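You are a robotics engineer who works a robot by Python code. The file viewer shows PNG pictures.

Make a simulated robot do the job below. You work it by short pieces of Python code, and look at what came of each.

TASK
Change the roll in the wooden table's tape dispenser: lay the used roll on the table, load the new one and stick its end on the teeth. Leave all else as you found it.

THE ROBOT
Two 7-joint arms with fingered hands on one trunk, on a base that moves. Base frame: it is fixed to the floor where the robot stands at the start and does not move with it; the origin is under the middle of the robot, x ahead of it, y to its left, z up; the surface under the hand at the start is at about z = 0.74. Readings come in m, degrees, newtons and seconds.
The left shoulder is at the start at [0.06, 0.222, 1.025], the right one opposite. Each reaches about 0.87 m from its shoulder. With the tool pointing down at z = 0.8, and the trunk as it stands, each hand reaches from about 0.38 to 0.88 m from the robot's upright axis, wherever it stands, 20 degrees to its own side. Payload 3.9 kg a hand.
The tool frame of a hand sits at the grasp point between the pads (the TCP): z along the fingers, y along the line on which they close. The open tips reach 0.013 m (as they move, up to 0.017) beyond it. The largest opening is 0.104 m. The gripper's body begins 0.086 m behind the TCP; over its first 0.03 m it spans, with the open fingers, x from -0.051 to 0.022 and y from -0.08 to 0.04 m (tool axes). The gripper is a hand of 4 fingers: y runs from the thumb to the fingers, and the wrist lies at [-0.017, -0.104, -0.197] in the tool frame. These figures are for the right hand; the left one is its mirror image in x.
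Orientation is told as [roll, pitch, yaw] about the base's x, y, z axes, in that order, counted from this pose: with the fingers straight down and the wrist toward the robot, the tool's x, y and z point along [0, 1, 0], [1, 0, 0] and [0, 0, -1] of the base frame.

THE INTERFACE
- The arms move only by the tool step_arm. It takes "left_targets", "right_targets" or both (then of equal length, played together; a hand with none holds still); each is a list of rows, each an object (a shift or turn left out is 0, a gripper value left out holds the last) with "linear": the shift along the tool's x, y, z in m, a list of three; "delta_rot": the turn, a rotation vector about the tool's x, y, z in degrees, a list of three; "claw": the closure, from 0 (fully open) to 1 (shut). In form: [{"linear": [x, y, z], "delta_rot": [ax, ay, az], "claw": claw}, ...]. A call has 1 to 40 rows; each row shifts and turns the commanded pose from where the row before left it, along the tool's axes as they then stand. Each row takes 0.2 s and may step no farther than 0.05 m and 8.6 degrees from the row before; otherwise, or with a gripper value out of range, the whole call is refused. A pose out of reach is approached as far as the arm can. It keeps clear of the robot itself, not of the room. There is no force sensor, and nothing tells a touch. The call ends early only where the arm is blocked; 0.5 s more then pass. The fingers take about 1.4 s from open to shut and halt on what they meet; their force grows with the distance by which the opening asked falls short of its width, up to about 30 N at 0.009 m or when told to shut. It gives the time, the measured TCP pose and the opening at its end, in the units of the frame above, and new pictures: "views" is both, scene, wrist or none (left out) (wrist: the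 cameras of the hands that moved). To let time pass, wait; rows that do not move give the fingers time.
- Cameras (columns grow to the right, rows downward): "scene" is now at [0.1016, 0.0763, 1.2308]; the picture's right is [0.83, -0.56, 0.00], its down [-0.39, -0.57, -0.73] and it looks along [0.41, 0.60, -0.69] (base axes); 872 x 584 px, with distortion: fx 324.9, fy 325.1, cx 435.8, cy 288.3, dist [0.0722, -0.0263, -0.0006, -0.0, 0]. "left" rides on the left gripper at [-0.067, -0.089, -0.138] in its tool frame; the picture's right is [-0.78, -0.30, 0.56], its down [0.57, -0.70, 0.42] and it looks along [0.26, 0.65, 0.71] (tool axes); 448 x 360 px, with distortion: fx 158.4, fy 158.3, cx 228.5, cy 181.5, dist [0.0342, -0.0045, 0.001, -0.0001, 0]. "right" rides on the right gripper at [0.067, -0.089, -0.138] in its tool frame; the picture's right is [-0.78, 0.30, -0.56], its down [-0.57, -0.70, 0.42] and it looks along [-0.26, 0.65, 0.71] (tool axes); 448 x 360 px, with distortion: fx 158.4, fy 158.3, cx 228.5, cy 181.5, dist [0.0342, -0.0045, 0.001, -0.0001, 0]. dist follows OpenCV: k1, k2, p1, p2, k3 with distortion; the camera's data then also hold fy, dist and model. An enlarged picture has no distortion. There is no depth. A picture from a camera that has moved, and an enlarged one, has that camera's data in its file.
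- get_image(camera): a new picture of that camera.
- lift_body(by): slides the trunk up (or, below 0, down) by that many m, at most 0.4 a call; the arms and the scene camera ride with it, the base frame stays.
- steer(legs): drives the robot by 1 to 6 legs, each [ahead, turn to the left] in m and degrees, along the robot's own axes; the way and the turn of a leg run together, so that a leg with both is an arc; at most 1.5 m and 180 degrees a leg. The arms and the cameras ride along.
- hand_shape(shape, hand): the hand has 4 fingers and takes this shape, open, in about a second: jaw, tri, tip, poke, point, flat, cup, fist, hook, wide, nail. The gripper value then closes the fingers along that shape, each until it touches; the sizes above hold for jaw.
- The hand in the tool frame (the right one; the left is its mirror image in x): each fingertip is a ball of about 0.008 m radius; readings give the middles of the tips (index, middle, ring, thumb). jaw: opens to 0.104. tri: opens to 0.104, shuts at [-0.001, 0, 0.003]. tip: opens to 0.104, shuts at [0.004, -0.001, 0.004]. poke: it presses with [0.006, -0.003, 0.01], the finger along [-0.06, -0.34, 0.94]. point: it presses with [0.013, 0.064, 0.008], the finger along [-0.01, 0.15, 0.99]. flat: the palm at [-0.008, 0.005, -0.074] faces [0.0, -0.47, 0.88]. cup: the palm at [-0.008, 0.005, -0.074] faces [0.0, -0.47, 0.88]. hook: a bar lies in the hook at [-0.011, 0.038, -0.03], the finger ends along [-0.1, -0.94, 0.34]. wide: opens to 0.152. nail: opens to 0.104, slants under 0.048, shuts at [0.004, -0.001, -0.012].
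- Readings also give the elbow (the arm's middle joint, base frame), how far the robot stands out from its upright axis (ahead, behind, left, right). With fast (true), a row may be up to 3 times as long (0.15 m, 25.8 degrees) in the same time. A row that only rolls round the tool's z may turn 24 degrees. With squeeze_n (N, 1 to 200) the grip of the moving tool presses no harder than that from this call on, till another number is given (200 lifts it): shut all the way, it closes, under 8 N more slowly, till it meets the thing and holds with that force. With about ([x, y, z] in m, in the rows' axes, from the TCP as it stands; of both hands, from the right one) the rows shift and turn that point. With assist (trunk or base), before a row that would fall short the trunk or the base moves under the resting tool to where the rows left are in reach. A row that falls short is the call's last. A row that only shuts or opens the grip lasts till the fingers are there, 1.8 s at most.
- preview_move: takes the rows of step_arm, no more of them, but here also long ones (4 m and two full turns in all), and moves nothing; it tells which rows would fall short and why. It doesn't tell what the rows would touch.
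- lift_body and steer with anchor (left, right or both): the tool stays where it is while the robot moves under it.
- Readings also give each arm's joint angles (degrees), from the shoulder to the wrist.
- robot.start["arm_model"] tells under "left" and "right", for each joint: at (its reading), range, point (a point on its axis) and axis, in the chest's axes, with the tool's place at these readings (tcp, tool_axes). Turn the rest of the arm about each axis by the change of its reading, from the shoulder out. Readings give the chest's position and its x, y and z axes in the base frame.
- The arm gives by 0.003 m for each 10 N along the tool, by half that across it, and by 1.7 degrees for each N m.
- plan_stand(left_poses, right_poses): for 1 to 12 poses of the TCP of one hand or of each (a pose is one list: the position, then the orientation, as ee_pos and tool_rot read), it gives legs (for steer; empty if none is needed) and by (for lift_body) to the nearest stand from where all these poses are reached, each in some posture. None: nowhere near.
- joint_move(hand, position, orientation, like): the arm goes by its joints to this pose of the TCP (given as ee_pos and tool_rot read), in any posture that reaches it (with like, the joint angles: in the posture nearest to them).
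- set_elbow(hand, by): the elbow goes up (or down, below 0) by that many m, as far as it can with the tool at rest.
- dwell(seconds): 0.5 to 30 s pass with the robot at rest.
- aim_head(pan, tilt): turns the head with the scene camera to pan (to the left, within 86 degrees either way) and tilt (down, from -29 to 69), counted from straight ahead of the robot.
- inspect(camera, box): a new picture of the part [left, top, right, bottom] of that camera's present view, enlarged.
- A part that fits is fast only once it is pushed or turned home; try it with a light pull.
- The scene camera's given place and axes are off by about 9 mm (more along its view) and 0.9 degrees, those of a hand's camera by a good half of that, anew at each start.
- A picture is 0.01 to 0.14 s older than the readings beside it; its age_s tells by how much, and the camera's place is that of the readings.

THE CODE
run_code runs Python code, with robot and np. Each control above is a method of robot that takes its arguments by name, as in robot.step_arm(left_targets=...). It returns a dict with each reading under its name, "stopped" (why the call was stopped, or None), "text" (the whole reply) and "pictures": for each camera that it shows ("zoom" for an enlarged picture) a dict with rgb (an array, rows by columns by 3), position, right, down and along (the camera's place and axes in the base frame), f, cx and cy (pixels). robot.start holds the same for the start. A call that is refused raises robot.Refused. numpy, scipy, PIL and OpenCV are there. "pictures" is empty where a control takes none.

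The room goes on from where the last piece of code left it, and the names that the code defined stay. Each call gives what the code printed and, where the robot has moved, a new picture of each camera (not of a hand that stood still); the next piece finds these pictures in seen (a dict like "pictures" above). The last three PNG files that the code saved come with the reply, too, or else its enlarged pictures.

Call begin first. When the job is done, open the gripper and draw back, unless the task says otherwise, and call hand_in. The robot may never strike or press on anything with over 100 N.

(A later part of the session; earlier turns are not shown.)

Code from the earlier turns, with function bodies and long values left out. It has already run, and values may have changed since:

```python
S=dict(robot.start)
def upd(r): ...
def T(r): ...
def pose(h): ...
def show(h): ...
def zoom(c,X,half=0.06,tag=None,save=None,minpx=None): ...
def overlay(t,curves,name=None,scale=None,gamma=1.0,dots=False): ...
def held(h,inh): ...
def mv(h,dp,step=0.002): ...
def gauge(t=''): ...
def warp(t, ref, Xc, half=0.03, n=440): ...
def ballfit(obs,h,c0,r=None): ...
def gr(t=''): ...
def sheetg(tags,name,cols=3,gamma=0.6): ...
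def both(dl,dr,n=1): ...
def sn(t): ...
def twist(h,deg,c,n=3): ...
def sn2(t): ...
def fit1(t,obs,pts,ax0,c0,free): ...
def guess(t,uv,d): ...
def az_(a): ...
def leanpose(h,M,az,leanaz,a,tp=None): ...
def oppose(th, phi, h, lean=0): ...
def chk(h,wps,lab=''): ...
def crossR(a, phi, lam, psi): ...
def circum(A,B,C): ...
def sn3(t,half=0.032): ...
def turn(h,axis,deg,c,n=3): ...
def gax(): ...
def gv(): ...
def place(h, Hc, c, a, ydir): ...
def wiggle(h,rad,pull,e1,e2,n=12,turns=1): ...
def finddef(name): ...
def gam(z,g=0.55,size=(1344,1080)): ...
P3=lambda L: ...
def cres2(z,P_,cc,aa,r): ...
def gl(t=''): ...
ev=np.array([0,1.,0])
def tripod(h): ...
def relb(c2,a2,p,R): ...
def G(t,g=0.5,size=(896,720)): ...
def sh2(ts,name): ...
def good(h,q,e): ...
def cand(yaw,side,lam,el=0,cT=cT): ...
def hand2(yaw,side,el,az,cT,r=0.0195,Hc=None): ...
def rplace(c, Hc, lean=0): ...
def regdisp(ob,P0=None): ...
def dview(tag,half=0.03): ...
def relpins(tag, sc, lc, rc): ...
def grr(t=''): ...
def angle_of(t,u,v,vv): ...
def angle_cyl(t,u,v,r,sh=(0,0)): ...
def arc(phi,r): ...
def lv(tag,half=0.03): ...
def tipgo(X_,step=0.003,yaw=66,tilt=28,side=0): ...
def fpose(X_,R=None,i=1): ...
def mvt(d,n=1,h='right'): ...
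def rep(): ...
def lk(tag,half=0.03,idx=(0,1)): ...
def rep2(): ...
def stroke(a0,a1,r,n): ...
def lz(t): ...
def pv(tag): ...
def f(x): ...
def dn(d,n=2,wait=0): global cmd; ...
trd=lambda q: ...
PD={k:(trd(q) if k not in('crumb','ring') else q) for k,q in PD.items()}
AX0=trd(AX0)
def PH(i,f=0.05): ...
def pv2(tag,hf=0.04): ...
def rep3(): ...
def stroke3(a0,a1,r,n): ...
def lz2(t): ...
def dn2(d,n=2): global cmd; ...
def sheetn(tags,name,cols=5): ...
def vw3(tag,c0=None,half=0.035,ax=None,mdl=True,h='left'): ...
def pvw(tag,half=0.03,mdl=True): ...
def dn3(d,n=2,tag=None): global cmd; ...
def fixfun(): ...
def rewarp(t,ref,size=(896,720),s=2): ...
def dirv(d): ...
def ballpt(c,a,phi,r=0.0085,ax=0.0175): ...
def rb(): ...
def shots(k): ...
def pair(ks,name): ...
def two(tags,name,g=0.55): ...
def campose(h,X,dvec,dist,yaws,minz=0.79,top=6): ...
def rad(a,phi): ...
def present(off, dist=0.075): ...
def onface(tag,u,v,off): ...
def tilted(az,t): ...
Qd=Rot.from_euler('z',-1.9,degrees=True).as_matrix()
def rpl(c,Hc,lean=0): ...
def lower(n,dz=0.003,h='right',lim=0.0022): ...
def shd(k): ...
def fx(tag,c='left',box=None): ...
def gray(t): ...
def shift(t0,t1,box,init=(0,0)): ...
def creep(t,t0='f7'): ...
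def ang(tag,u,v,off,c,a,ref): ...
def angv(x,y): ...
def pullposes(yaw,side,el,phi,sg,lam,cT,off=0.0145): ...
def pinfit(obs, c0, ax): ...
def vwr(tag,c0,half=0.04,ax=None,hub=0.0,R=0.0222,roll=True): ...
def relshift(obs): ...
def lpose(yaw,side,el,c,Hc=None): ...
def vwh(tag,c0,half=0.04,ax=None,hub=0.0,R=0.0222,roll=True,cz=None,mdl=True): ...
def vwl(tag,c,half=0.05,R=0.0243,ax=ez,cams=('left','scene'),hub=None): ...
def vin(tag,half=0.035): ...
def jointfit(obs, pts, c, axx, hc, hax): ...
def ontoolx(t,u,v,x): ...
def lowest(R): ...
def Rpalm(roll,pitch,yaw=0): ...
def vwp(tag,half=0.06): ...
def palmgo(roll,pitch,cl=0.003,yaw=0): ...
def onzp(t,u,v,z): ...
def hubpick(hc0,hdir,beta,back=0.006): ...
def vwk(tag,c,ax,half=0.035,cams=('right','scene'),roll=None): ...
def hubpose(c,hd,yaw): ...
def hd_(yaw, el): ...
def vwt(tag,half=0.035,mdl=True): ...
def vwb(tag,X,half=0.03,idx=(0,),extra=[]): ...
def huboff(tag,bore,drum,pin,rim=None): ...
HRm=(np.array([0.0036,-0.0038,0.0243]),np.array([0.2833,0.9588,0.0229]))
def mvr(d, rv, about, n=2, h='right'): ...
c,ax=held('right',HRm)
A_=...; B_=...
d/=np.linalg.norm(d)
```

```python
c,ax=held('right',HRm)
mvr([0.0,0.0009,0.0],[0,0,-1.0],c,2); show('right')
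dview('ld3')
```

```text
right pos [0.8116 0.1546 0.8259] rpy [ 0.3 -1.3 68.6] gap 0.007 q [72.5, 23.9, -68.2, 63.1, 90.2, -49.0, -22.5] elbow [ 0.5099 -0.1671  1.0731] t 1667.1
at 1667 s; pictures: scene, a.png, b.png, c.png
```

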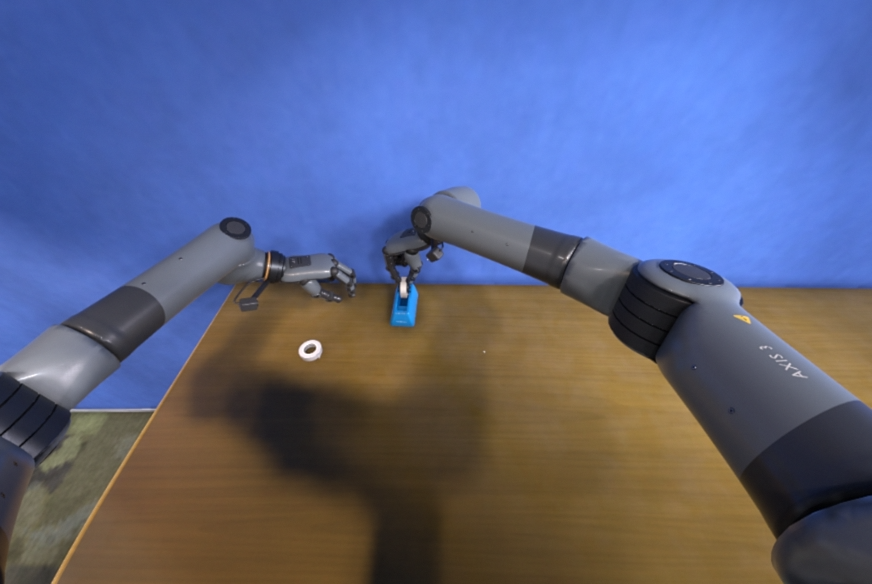

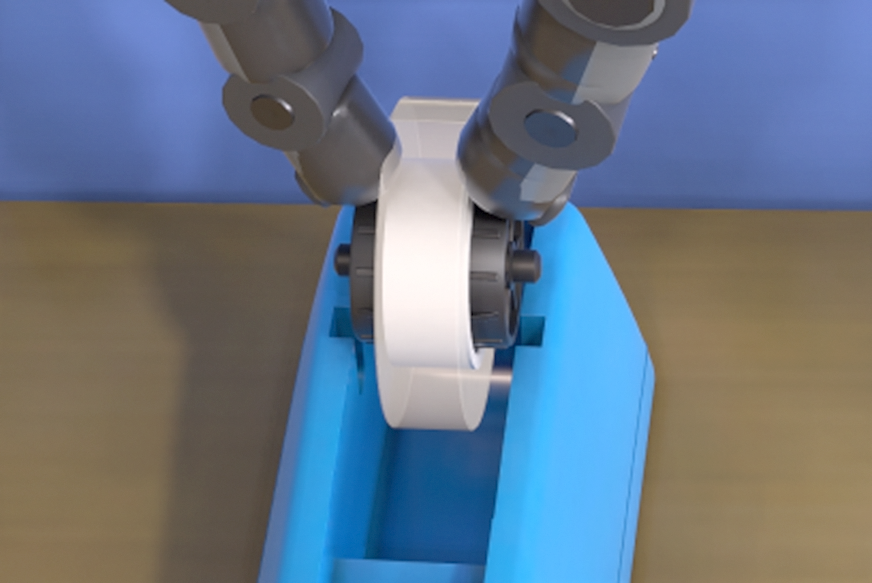

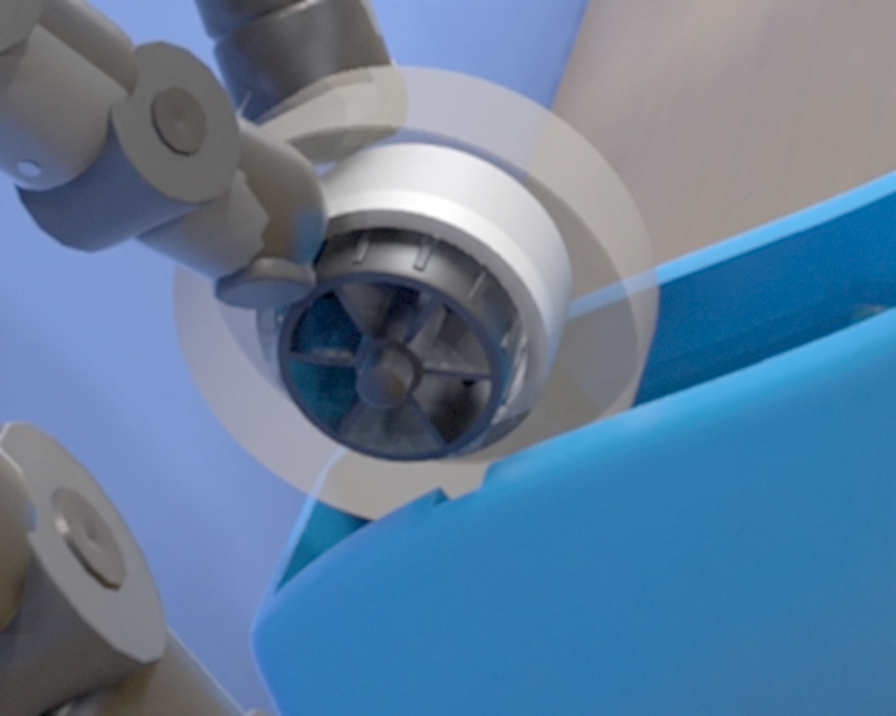

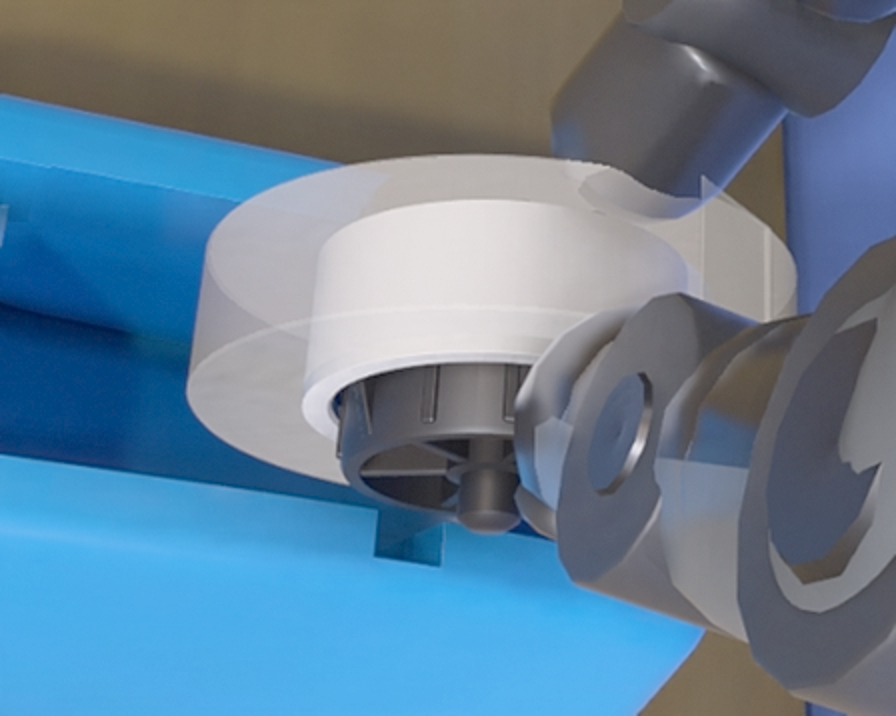

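```python
A_,B_=relpins('ld3',dict(L=(335,260),R=(538,266),SLb=(335,307),SLf=(330,336),SRb=(545,317),SRf=(542,346)),dict(L=(379,385),SLb=(448,500),SLf=(479,488)),dict(R=(487,524),SRf=(374,557),SRb=(441,567)))
d=A_-B_; d/=np.linalg.norm(d); print(d, Qd@ev)
mid=(A_+B_)/2-(PD['SLf']+PD['SLb']+PD['SRf']+PD['SRb'])/4
if abs(mid[1])<0.0006 and abs(mid[0])<0.0007:
    print(lower(3,0.0025))
    dview('ld4')
```

```text
left pin [-0.2 -1.2 13.9] right pin [-0.5  0.2 14.2] mid [-0.3 -0.5 14.1] err 0.4 0.0 len 29.9
[ 0.0426  0.9991 -0.0018] [0.0332 0.9995 0.    ]
z 0.8235 lag 0.1
z 0.8227 lag 1.8
z 0.8218 lag 3.4
False
at 1669 s; pictures: scene, right, a.png, b.png, c.png
```

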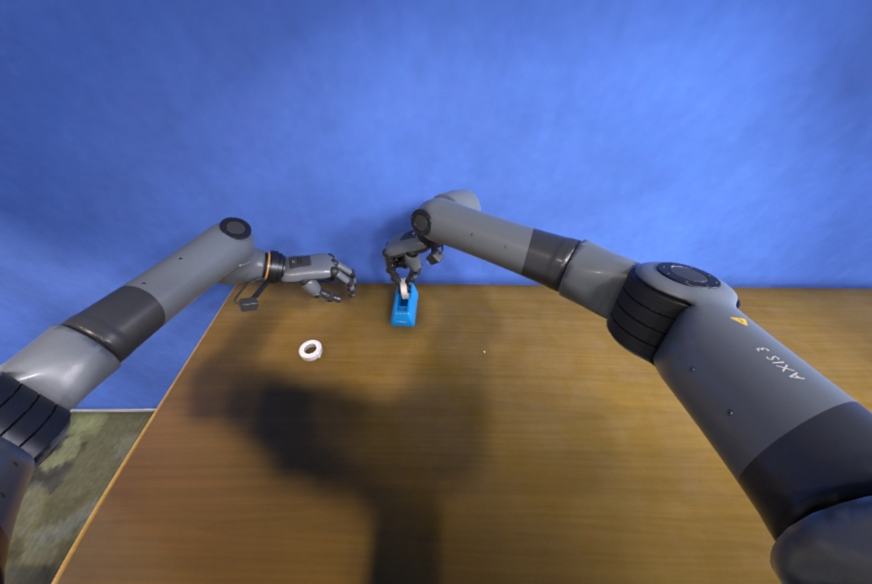

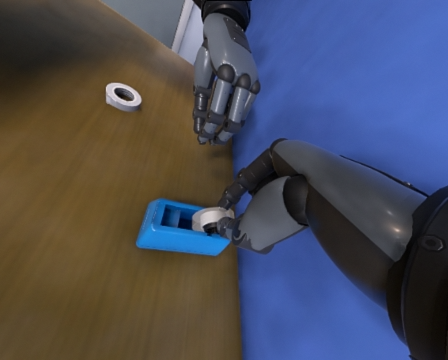

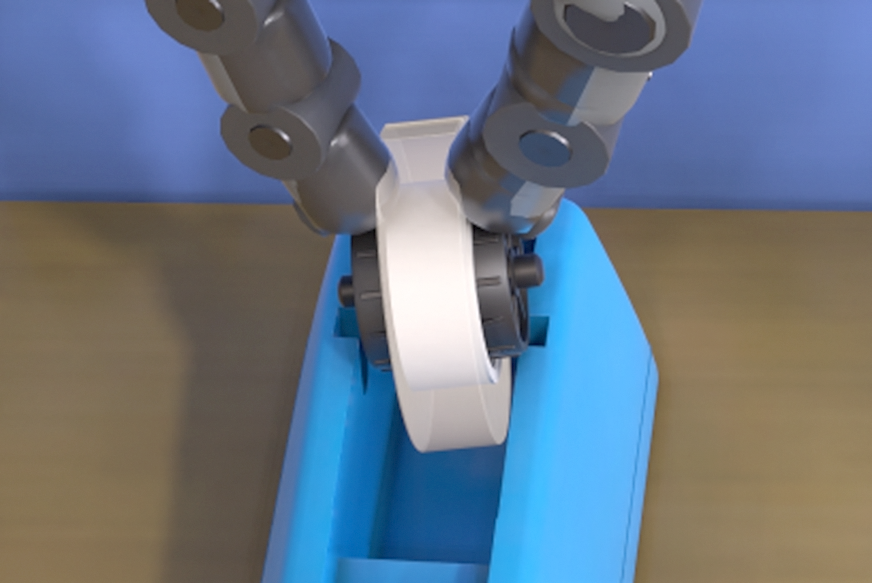

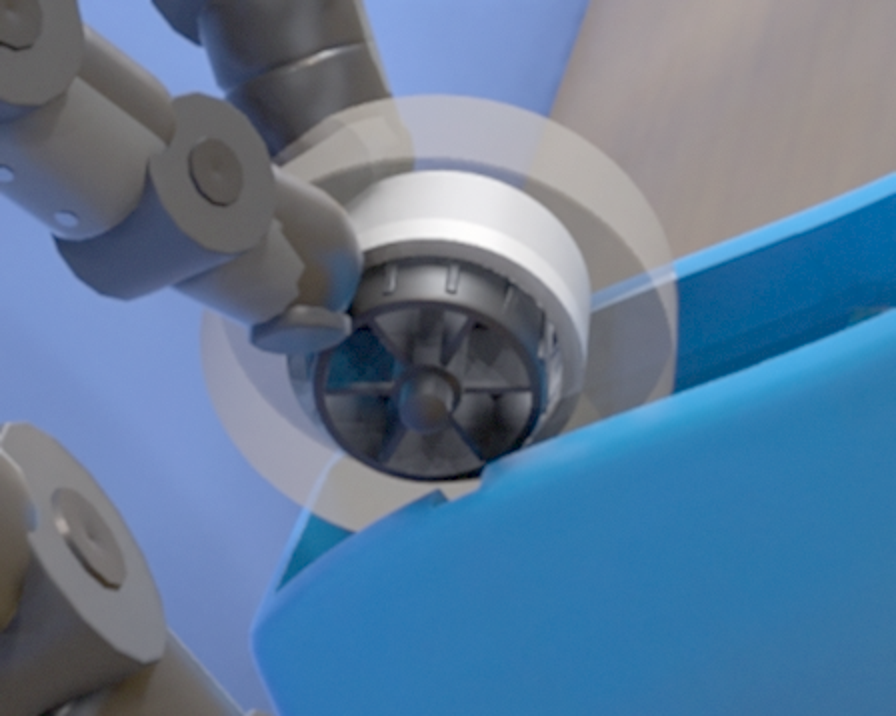

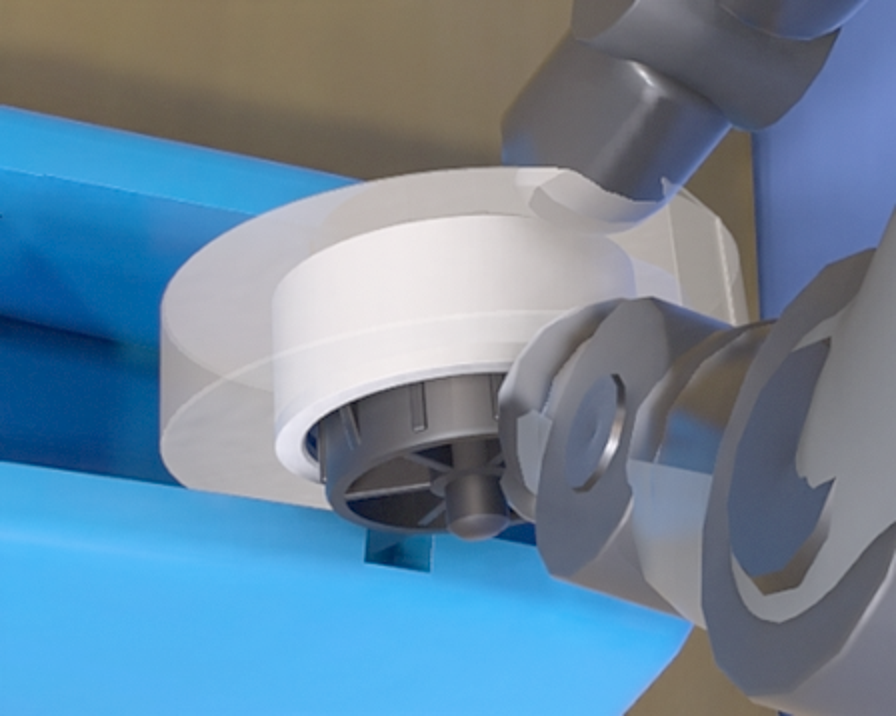

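```python
mvt([0,0,0.0075],3); show('right'); print(S['right_fingertips'])
dview('ld5')
```

```text
right pos [0.812  0.154  0.8251] rpy [ 0.3 -1.3 68.6] gap 0.006 q [72.3, 23.8, -68.0, 63.0, 90.0, -49.1, -22.6] elbow [ 0.5122 -0.1646  1.0709] t 1670.4
[[0.007, 0.0069, 0.0051], [-0.0112, -0.0015, -0.0567], [-0.0293, -0.004, -0.0643], [-0.0005, -0.0163, 0.0035]]
at 1670 s; pictures: scene, right, a.png, b.png, c.png
```

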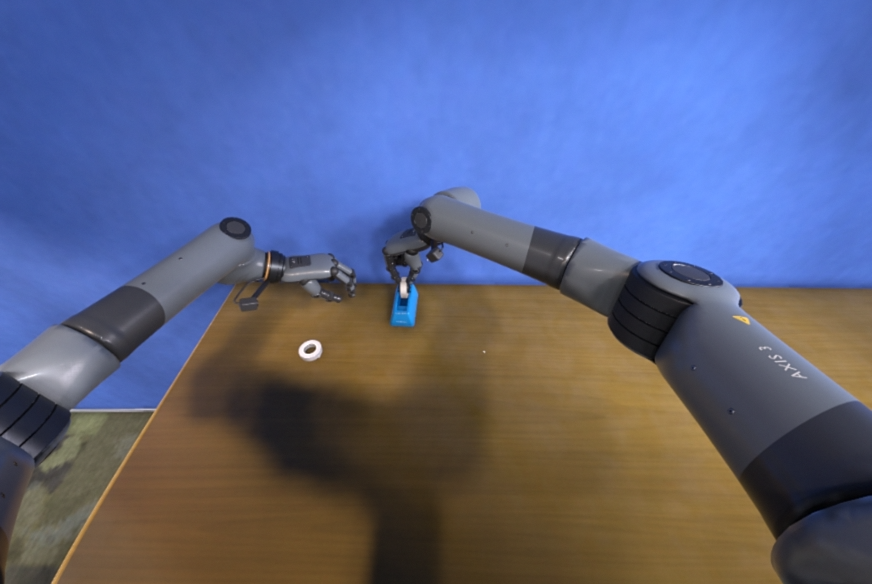

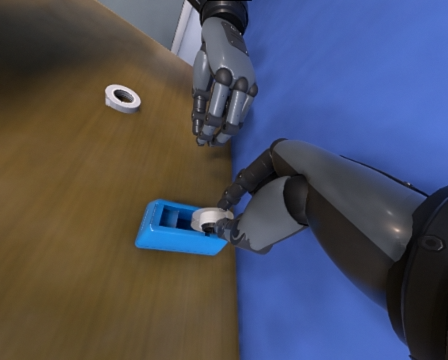

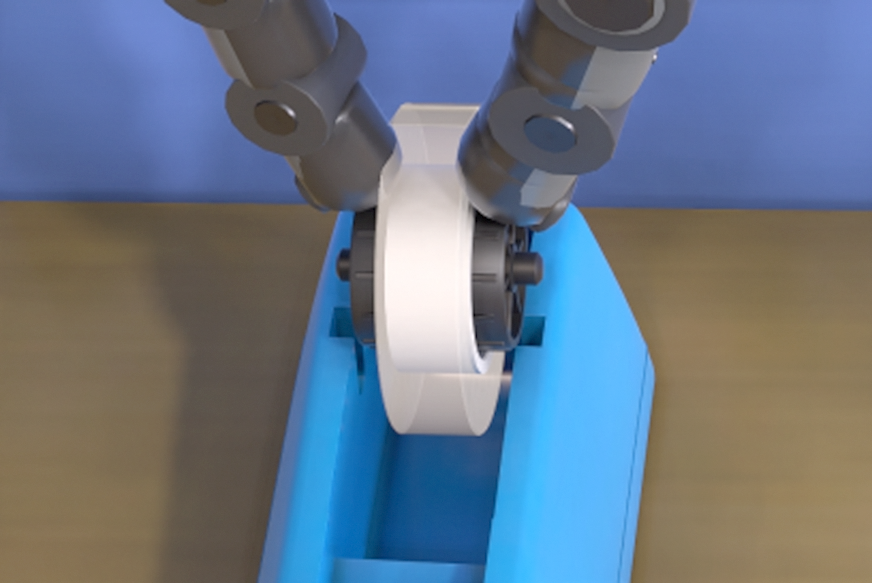

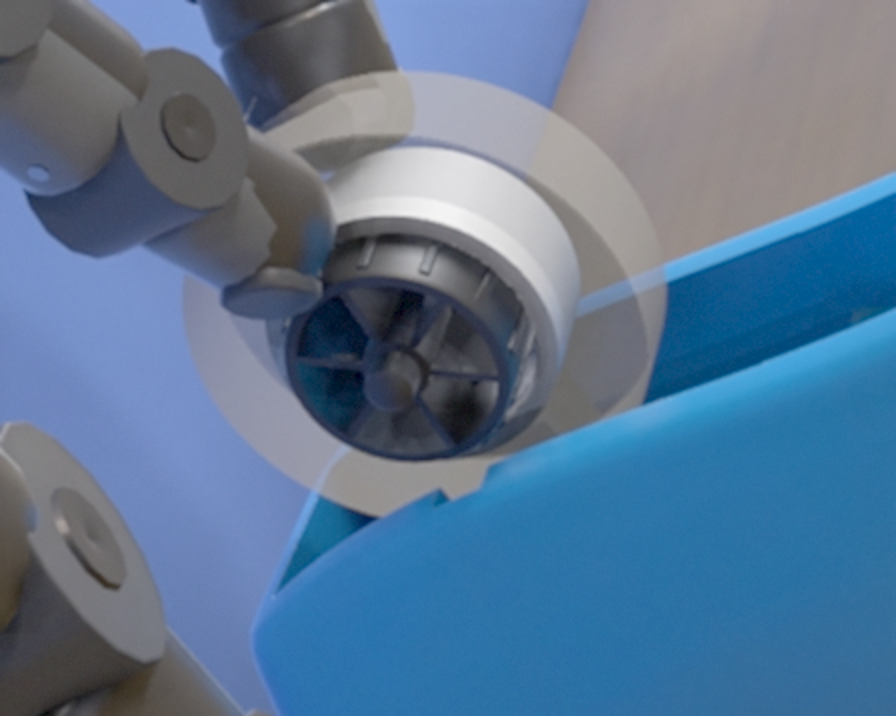

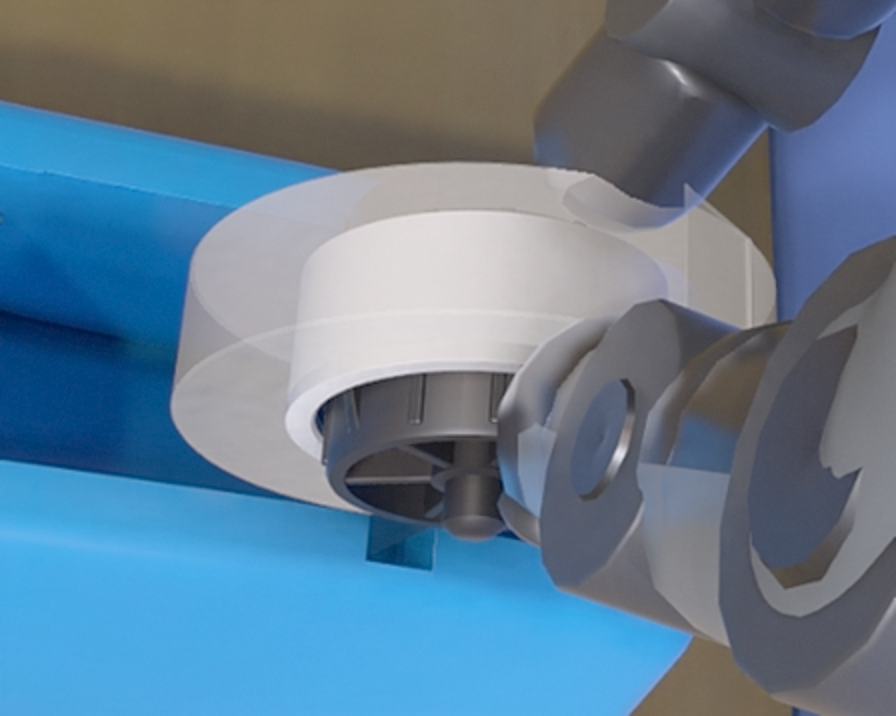

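```python
A_,B_=relpins('ld5',dict(L=(337,264),R=(540,268),SLb=(335,307),SLf=(330,336),SRb=(545,317),SRf=(542,346)),dict(L=(388,387),SLb=(448,500),SLf=(479,488)),dict(R=(473,530),SRf=(365,561),SRb=(432,571)))
d=A_-B_; d/=np.linalg.norm(d); print(d, Qd@ev)
im=overlay('ld5s',[],None,scale=3,gamma=0.7).crop((900,600,1800,1300)); im.save('a.png')
im=overlay('ld3s',[],None,scale=3,gamma=0.7).crop((900,600,1800,1300)); im.save('b.png')
```

```text
left pin [-0.6 -1.6 13.2] right pin [-1.  -0.1 14.3] mid [-0.8 -0.8 13.7] err 0.3 0.1 len 29.8
[ 0.0482  0.9984 -0.0286] [0.0332 0.9995 0.    ]
at 1670 s; pictures: a.png, b.png
```

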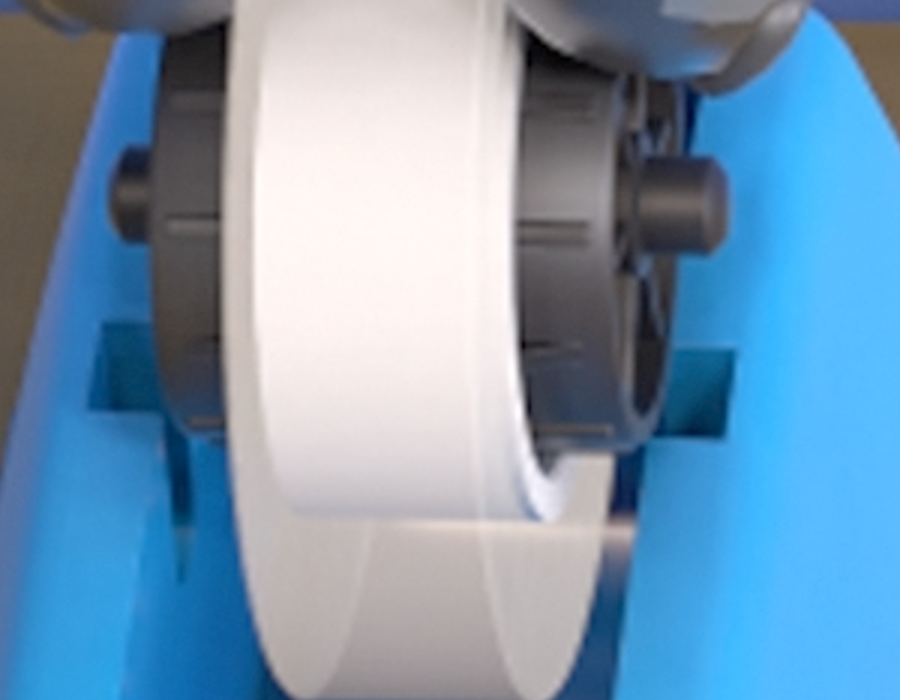

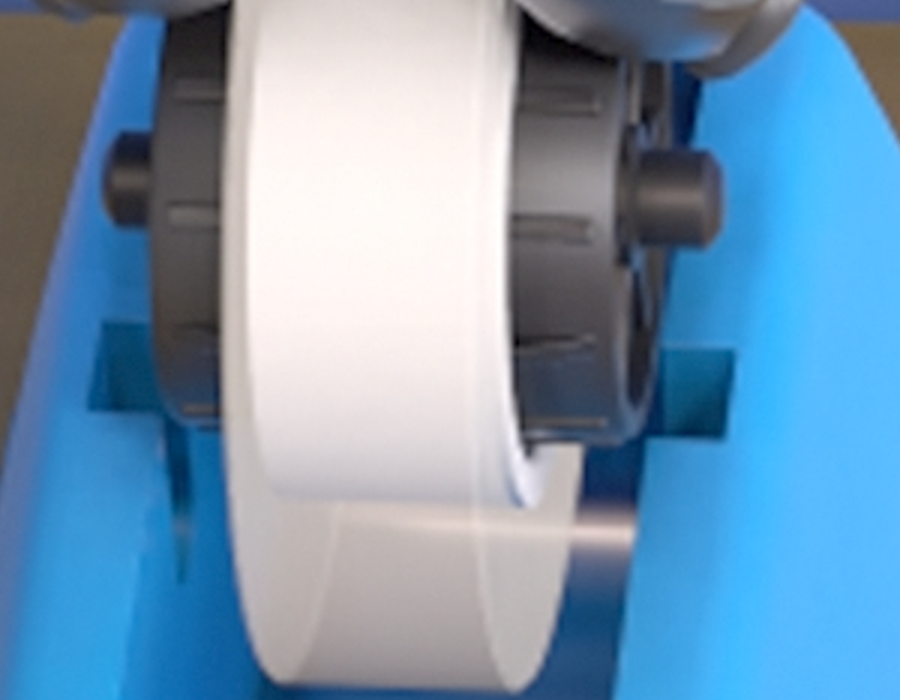

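```python
mvr([0.0007,0.0010,0.0],[1.6,0,0.5],(A_+B_)/2,2); show('right')
dview('ld6')
```

```text
right pos [0.8129 0.1544 0.8265] rpy [ 0.8 -2.6 69.2] gap 0.0051 q [71.8, 23.7, -67.0, 62.6, 91.1, -48.9, -24.4] elbow [ 0.5103 -0.1644  1.0665] t 1671.1
at 1671 s; pictures: scene, a.png, b.png, c.png
```

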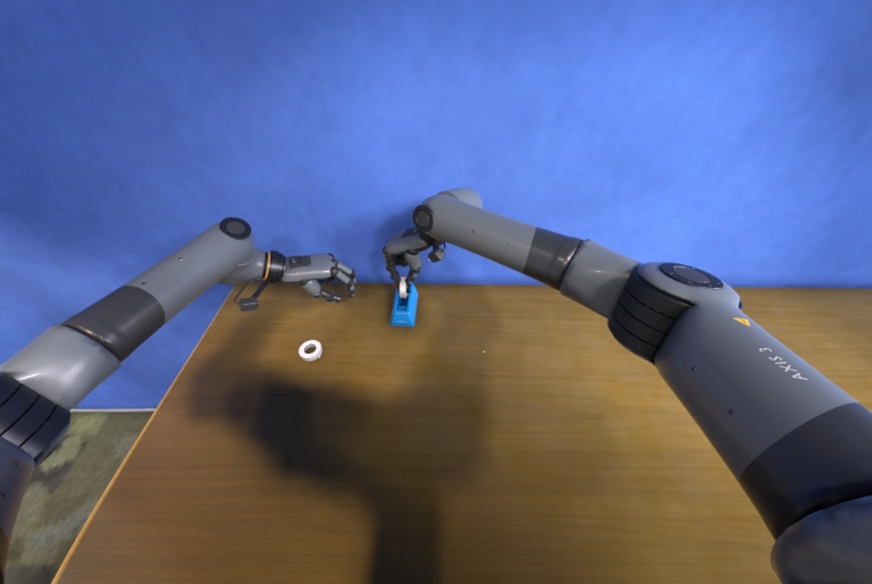

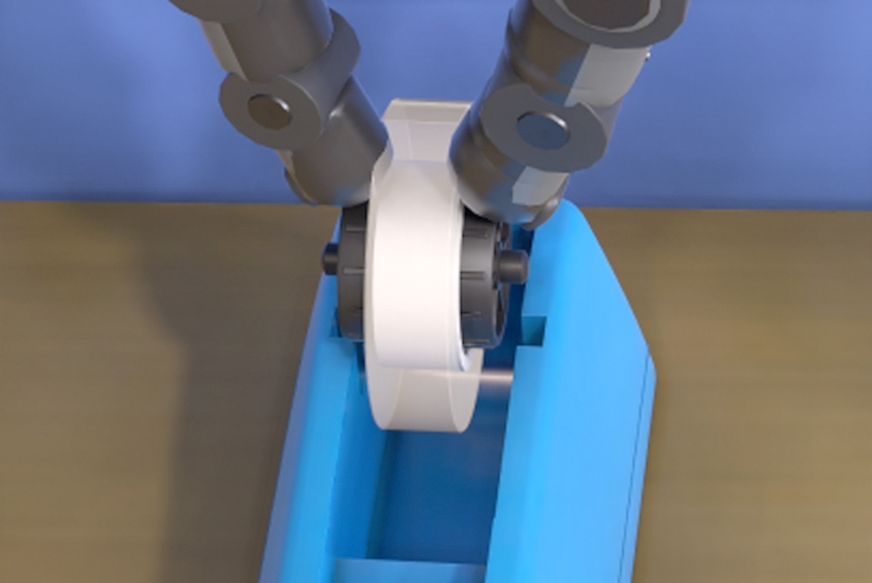

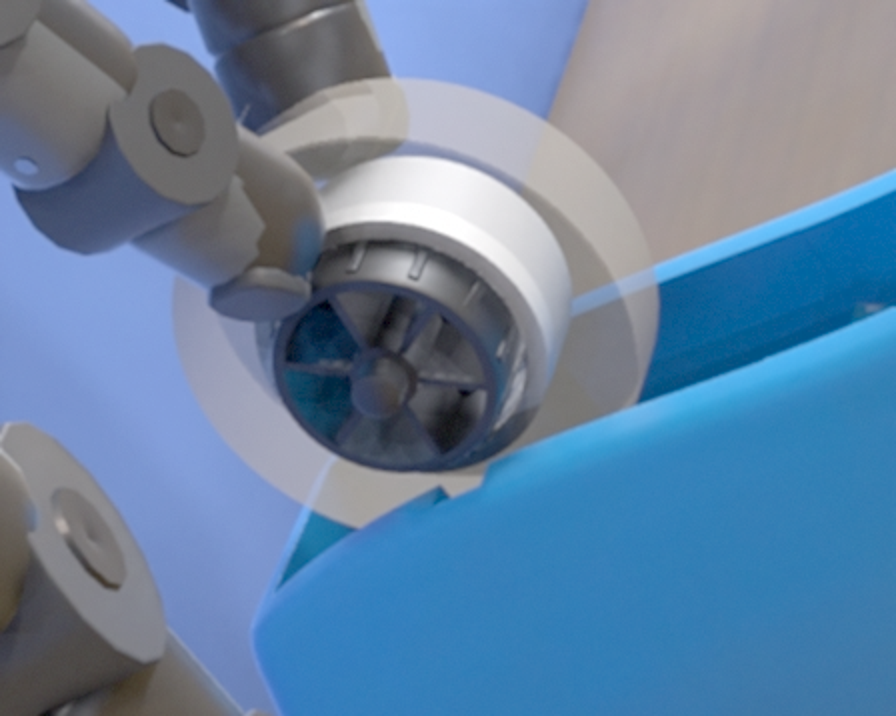

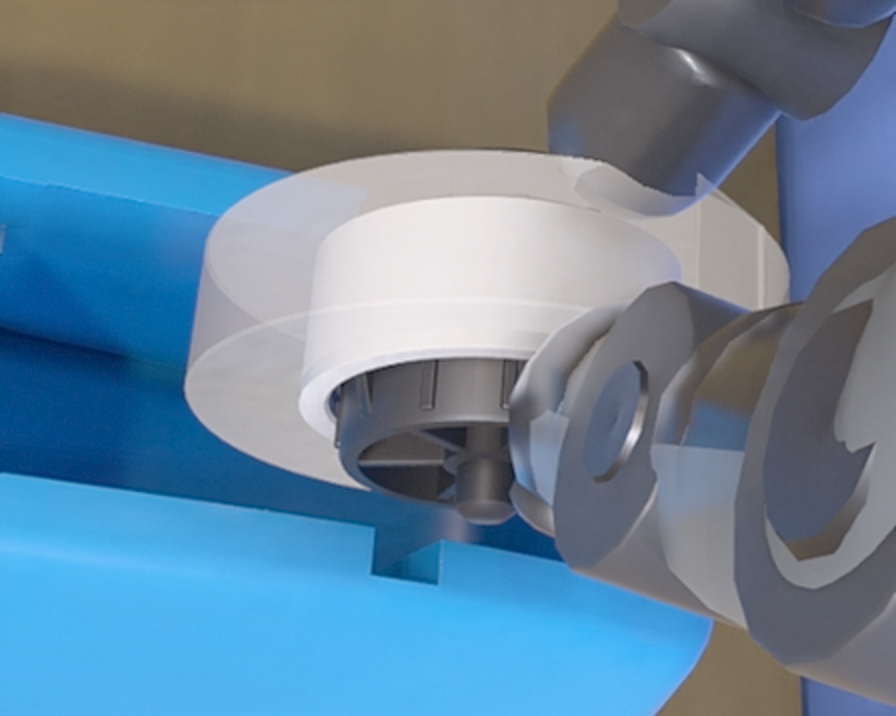

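```python
A_,B_=relpins('ld6',dict(L=(322,259),R=(525,266),SLb=(335,307),SLf=(330,336),SRb=(545,317),SRf=(542,346)),dict(L=(374,395),SLb=(448,500),SLf=(479,488)),dict(R=(486,514),SRf=(371,574),SRb=(438,585)))
d=A_-B_; d/=np.linalg.norm(d); print(d, Qd@ev)
```

```text
left pin [-0.1  0.6 14. ] right pin [-0.2  2.1 13.9] mid [-0.1  1.3 13.9] err 0.4 0.0 len 29.8
[0.0373 0.9993 0.0094] [0.0332 0.9995 0.    ]
at 1671 s; pictures: none, as the robot has not moved
```

```python
mvt([0,-0.001,-0.001],2); show('right')
X=AX0+[0,0,0.018]
zoom('scene',X,0.024,'ld7s',minpx=12); overlay('ld7s',[],'a.png',gamma=0.7)
```

```text
right pos [0.8116 0.1533 0.8237] rpy [ 0.8 -2.6 69.2] gap 0.0051 q [71.5, 24.0, -67.1, 63.0, 90.9, -48.7, -24.3] elbow [ 0.5081 -0.1663  1.0652] t 1671.7
at 1672 s; pictures: scene, a.png
```

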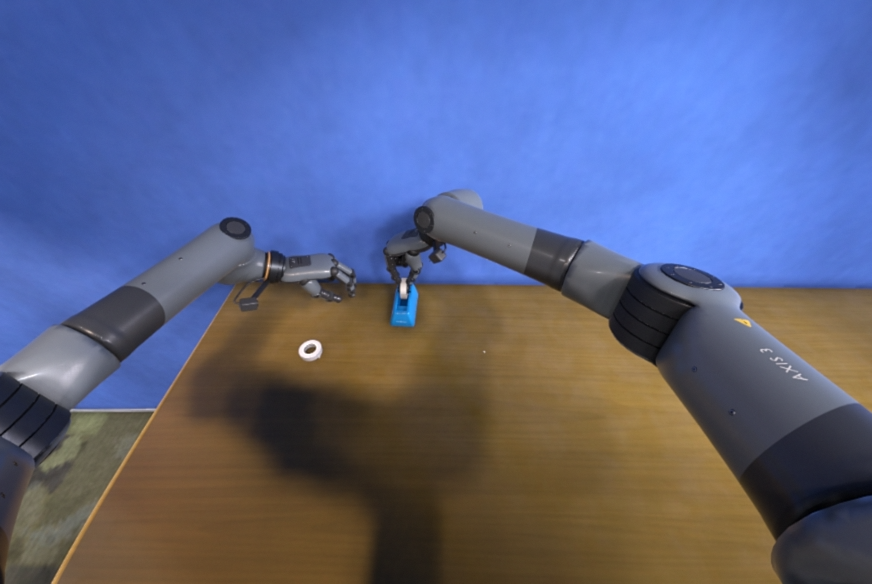

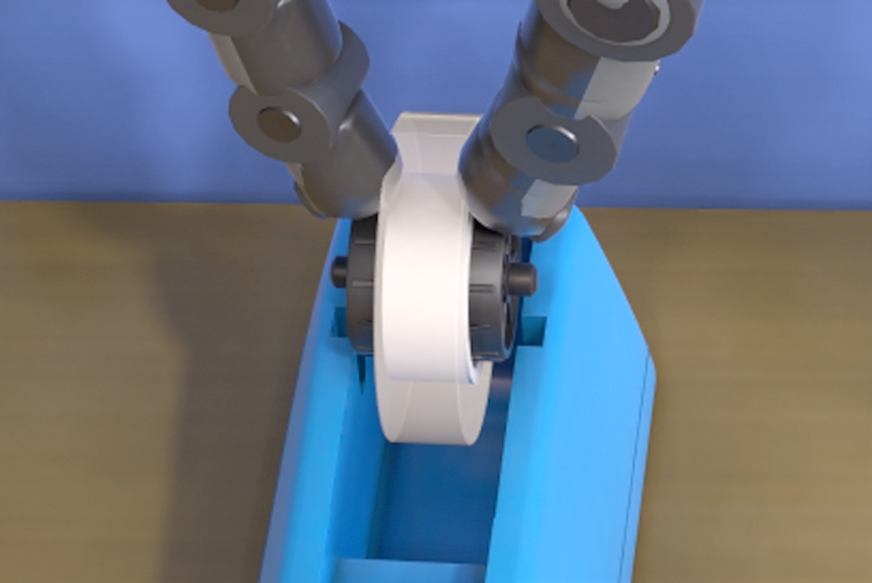

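```python
print(lower(2,0.0015,lim=0.0015)); show('right')
zoom('scene',X,0.024,'ld8s',minpx=12); overlay('ld8s',[],'a.png',gamma=0.7)
```

```text
z 0.8227 lag 0.5
z 0.8229 lag 2.2
False
right pos [0.8131 0.1533 0.8229] rpy [ 0.8 -2.6 69.2] gap 0.0051 q [71.5, 23.6, -67.0, 62.3, 91.0, -48.7, -24.8] elbow [ 0.5094 -0.1652  1.0663] t 1673.2
at 1673 s; pictures: scene, a.png
```

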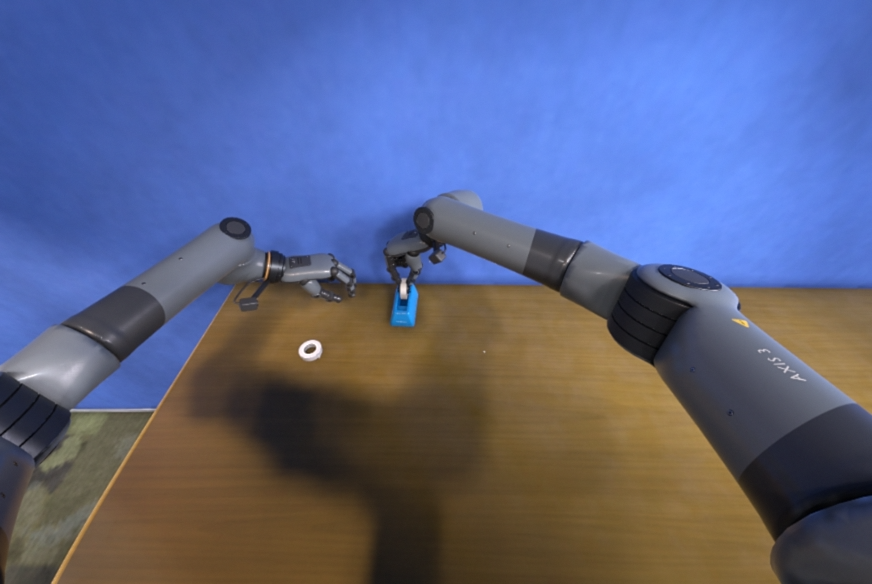

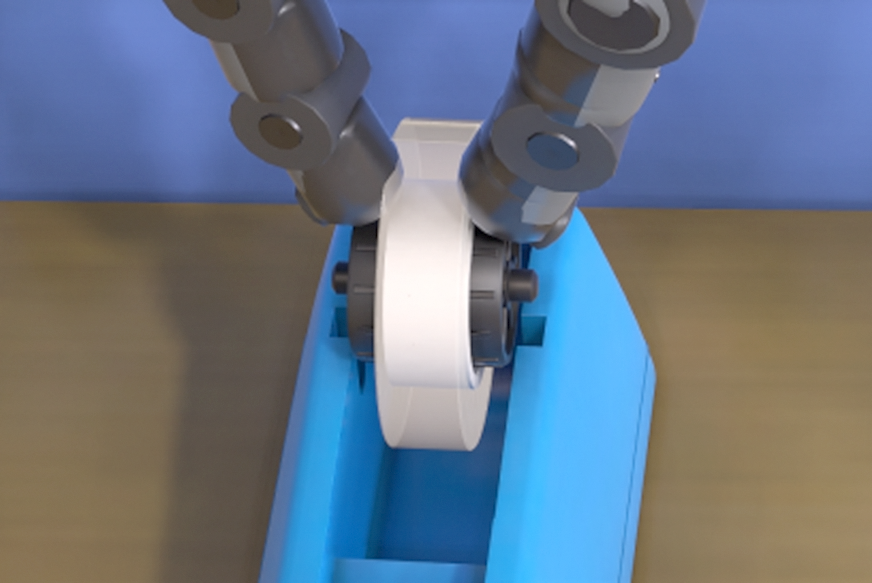

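```python
print(S['right_fingertips'])
X=AX0+[0,0,0.012]
zoom('scene',X,0.016,'ld9s',minpx=9); zoom('left',X,0.022,'ld9l',minpx=15); zoom('right',X,0.022,'ld9r',minpx=15)
overlay('ld9s',[],'a.png',gamma=0.7); overlay('ld9l',[],'b.png',gamma=0.55); overlay('ld9r',[],'c.png',gamma=0.6)
```

```text
[[0.007, 0.0069, 0.0051], [-0.0113, -0.0015, -0.0556], [-0.0293, -0.004, -0.0643], [-0.0005, -0.0163, 0.0035]]
at 1673 s; pictures: a.png, b.png, c.png
```

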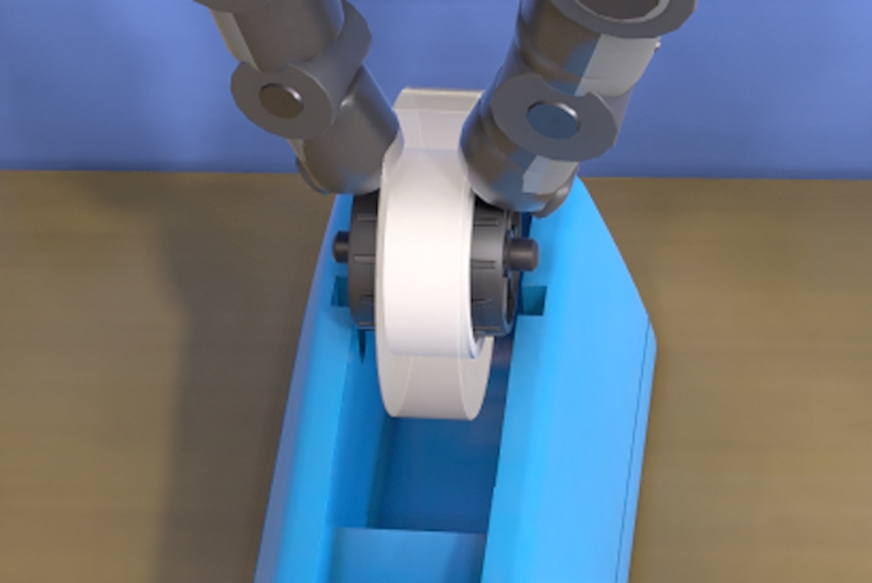

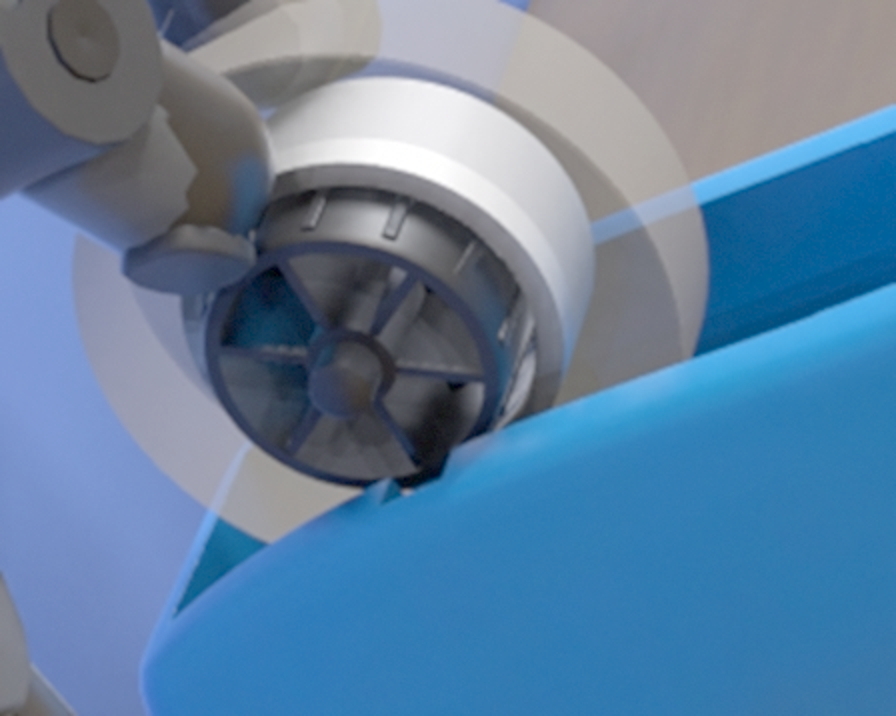

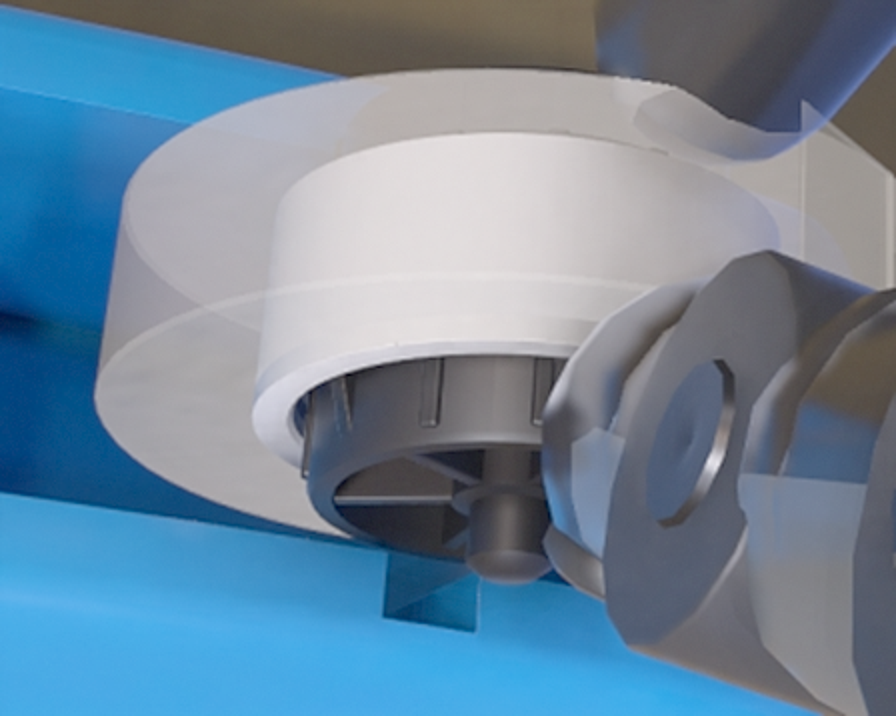

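```python
print(lower(2,0.003,lim=0.002)); show('right'); print(S['right_fingertips'])
dview('ld10')
```

```text
z 0.8203 lag 0.4
z 0.8167 lag -0.2
True
right pos [0.8125 0.1548 0.8167] rpy [ 0.8 -2.6 69.2] gap 0.0051 q [71.1, 23.2, -67.1, 61.7, 90.9, -48.3, -25.3] elbow [ 0.5082 -0.1638  1.0628] t 1674.7
[[0.007, 0.0069, 0.0051], [-0.0113, -0.0015, -0.0556], [-0.0293, -0.004, -0.0643], [-0.0005, -0.0163, 0.0035]]
at 1675 s; pictures: scene, right, a.png, b.png, c.png
```

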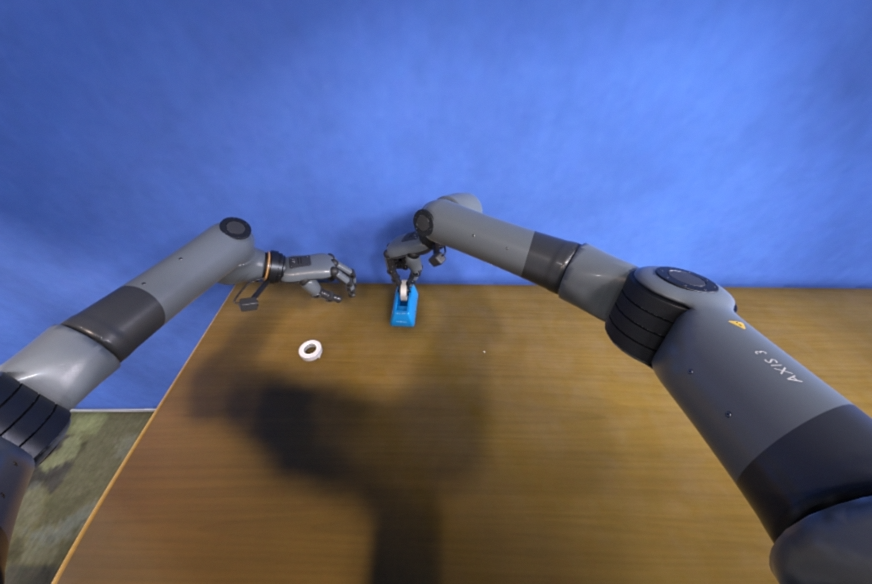

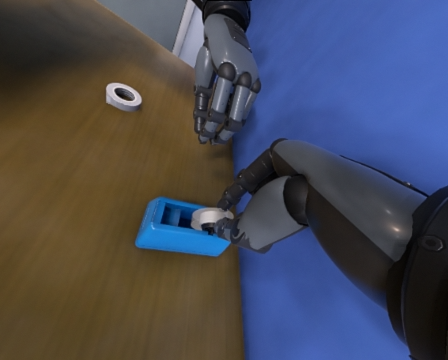

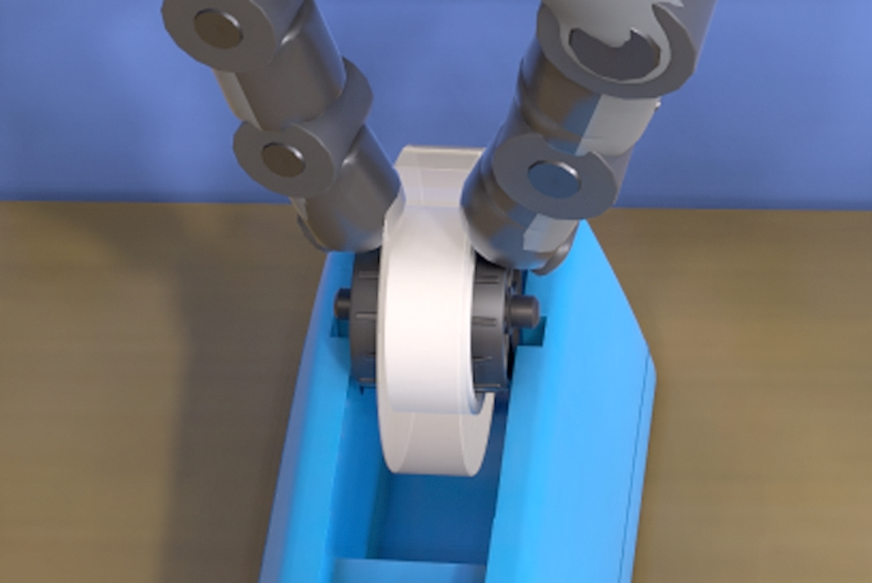

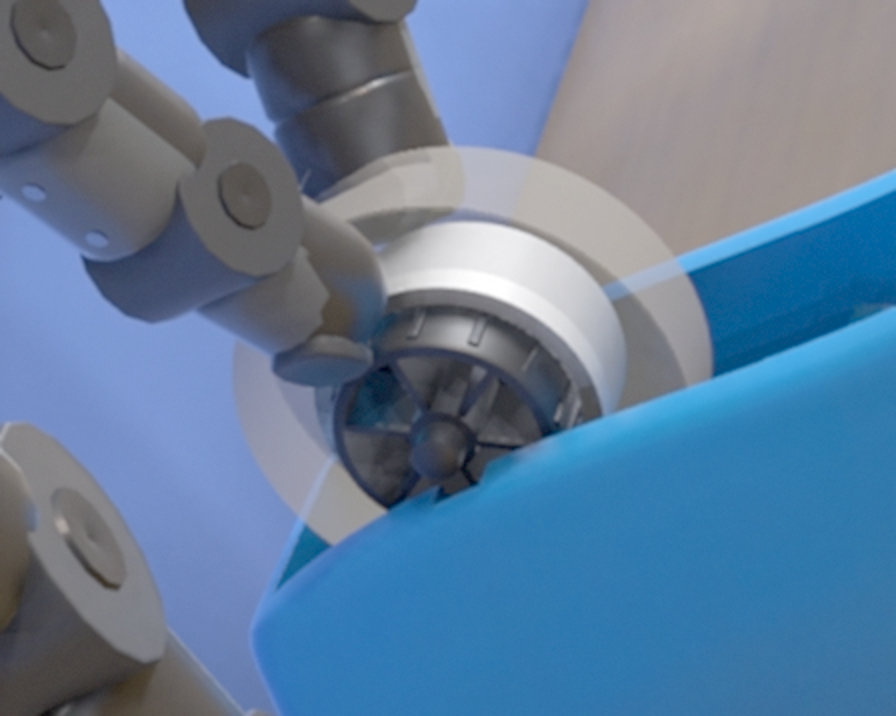

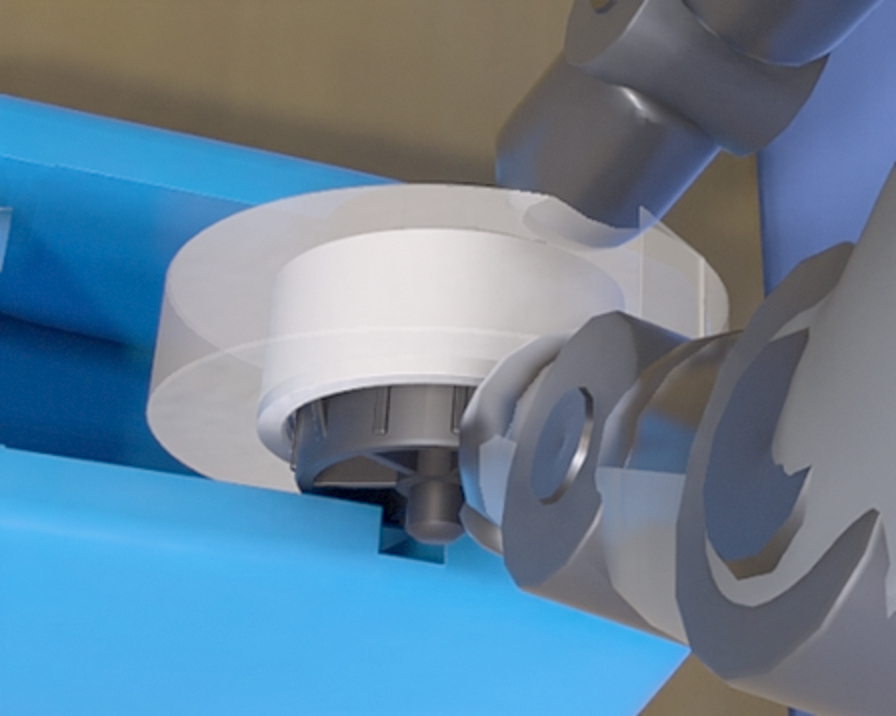

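```python
A_,B_=relpins('ld10',dict(L=(334,304),R=(537,311),SLf=(330,336),SRf=(542,346)),dict(L=(434,453),SLb=(448,500),SLf=(479,488)),dict(R=(435,533),SRf=(379,553),SRb=(444,564)))
mid=(A_+B_)/2-(PD['SLf']+PD['SLb']+PD['SRf']+PD['SRb'])/4
if abs(mid[0])<0.0006:
    print(lower(3,0.002,lim=0.002)); show('right'); print(S['right_fingertips'])
    dview('ld11')
```

```text
left pin [-0.5 -0.5  5. ] right pin [-0.6  0.8  4.8] mid [-0.5  0.2  4.9] err 0.4 0.1 len 30.0
z 0.8139 lag -0.8
z 0.8122 lag -0.5
z 0.8115 lag 0.8
True
right pos [0.8124 0.1554 0.8115] rpy [ 0.8 -2.6 69.2] gap 0.0051 q [70.6, 22.5, -67.0, 60.8, 90.8, -48.0, -26.0] elbow [ 0.505  -0.1607  1.0613] t 1676.6
[[0.007, 0.0069, 0.0051], [-0.0113, -0.0015, -0.0556], [-0.0293, -0.004, -0.0643], [-0.0005, -0.0163, 0.0035]]
at 1677 s; pictures: scene, right, a.png, b.png, c.png
```

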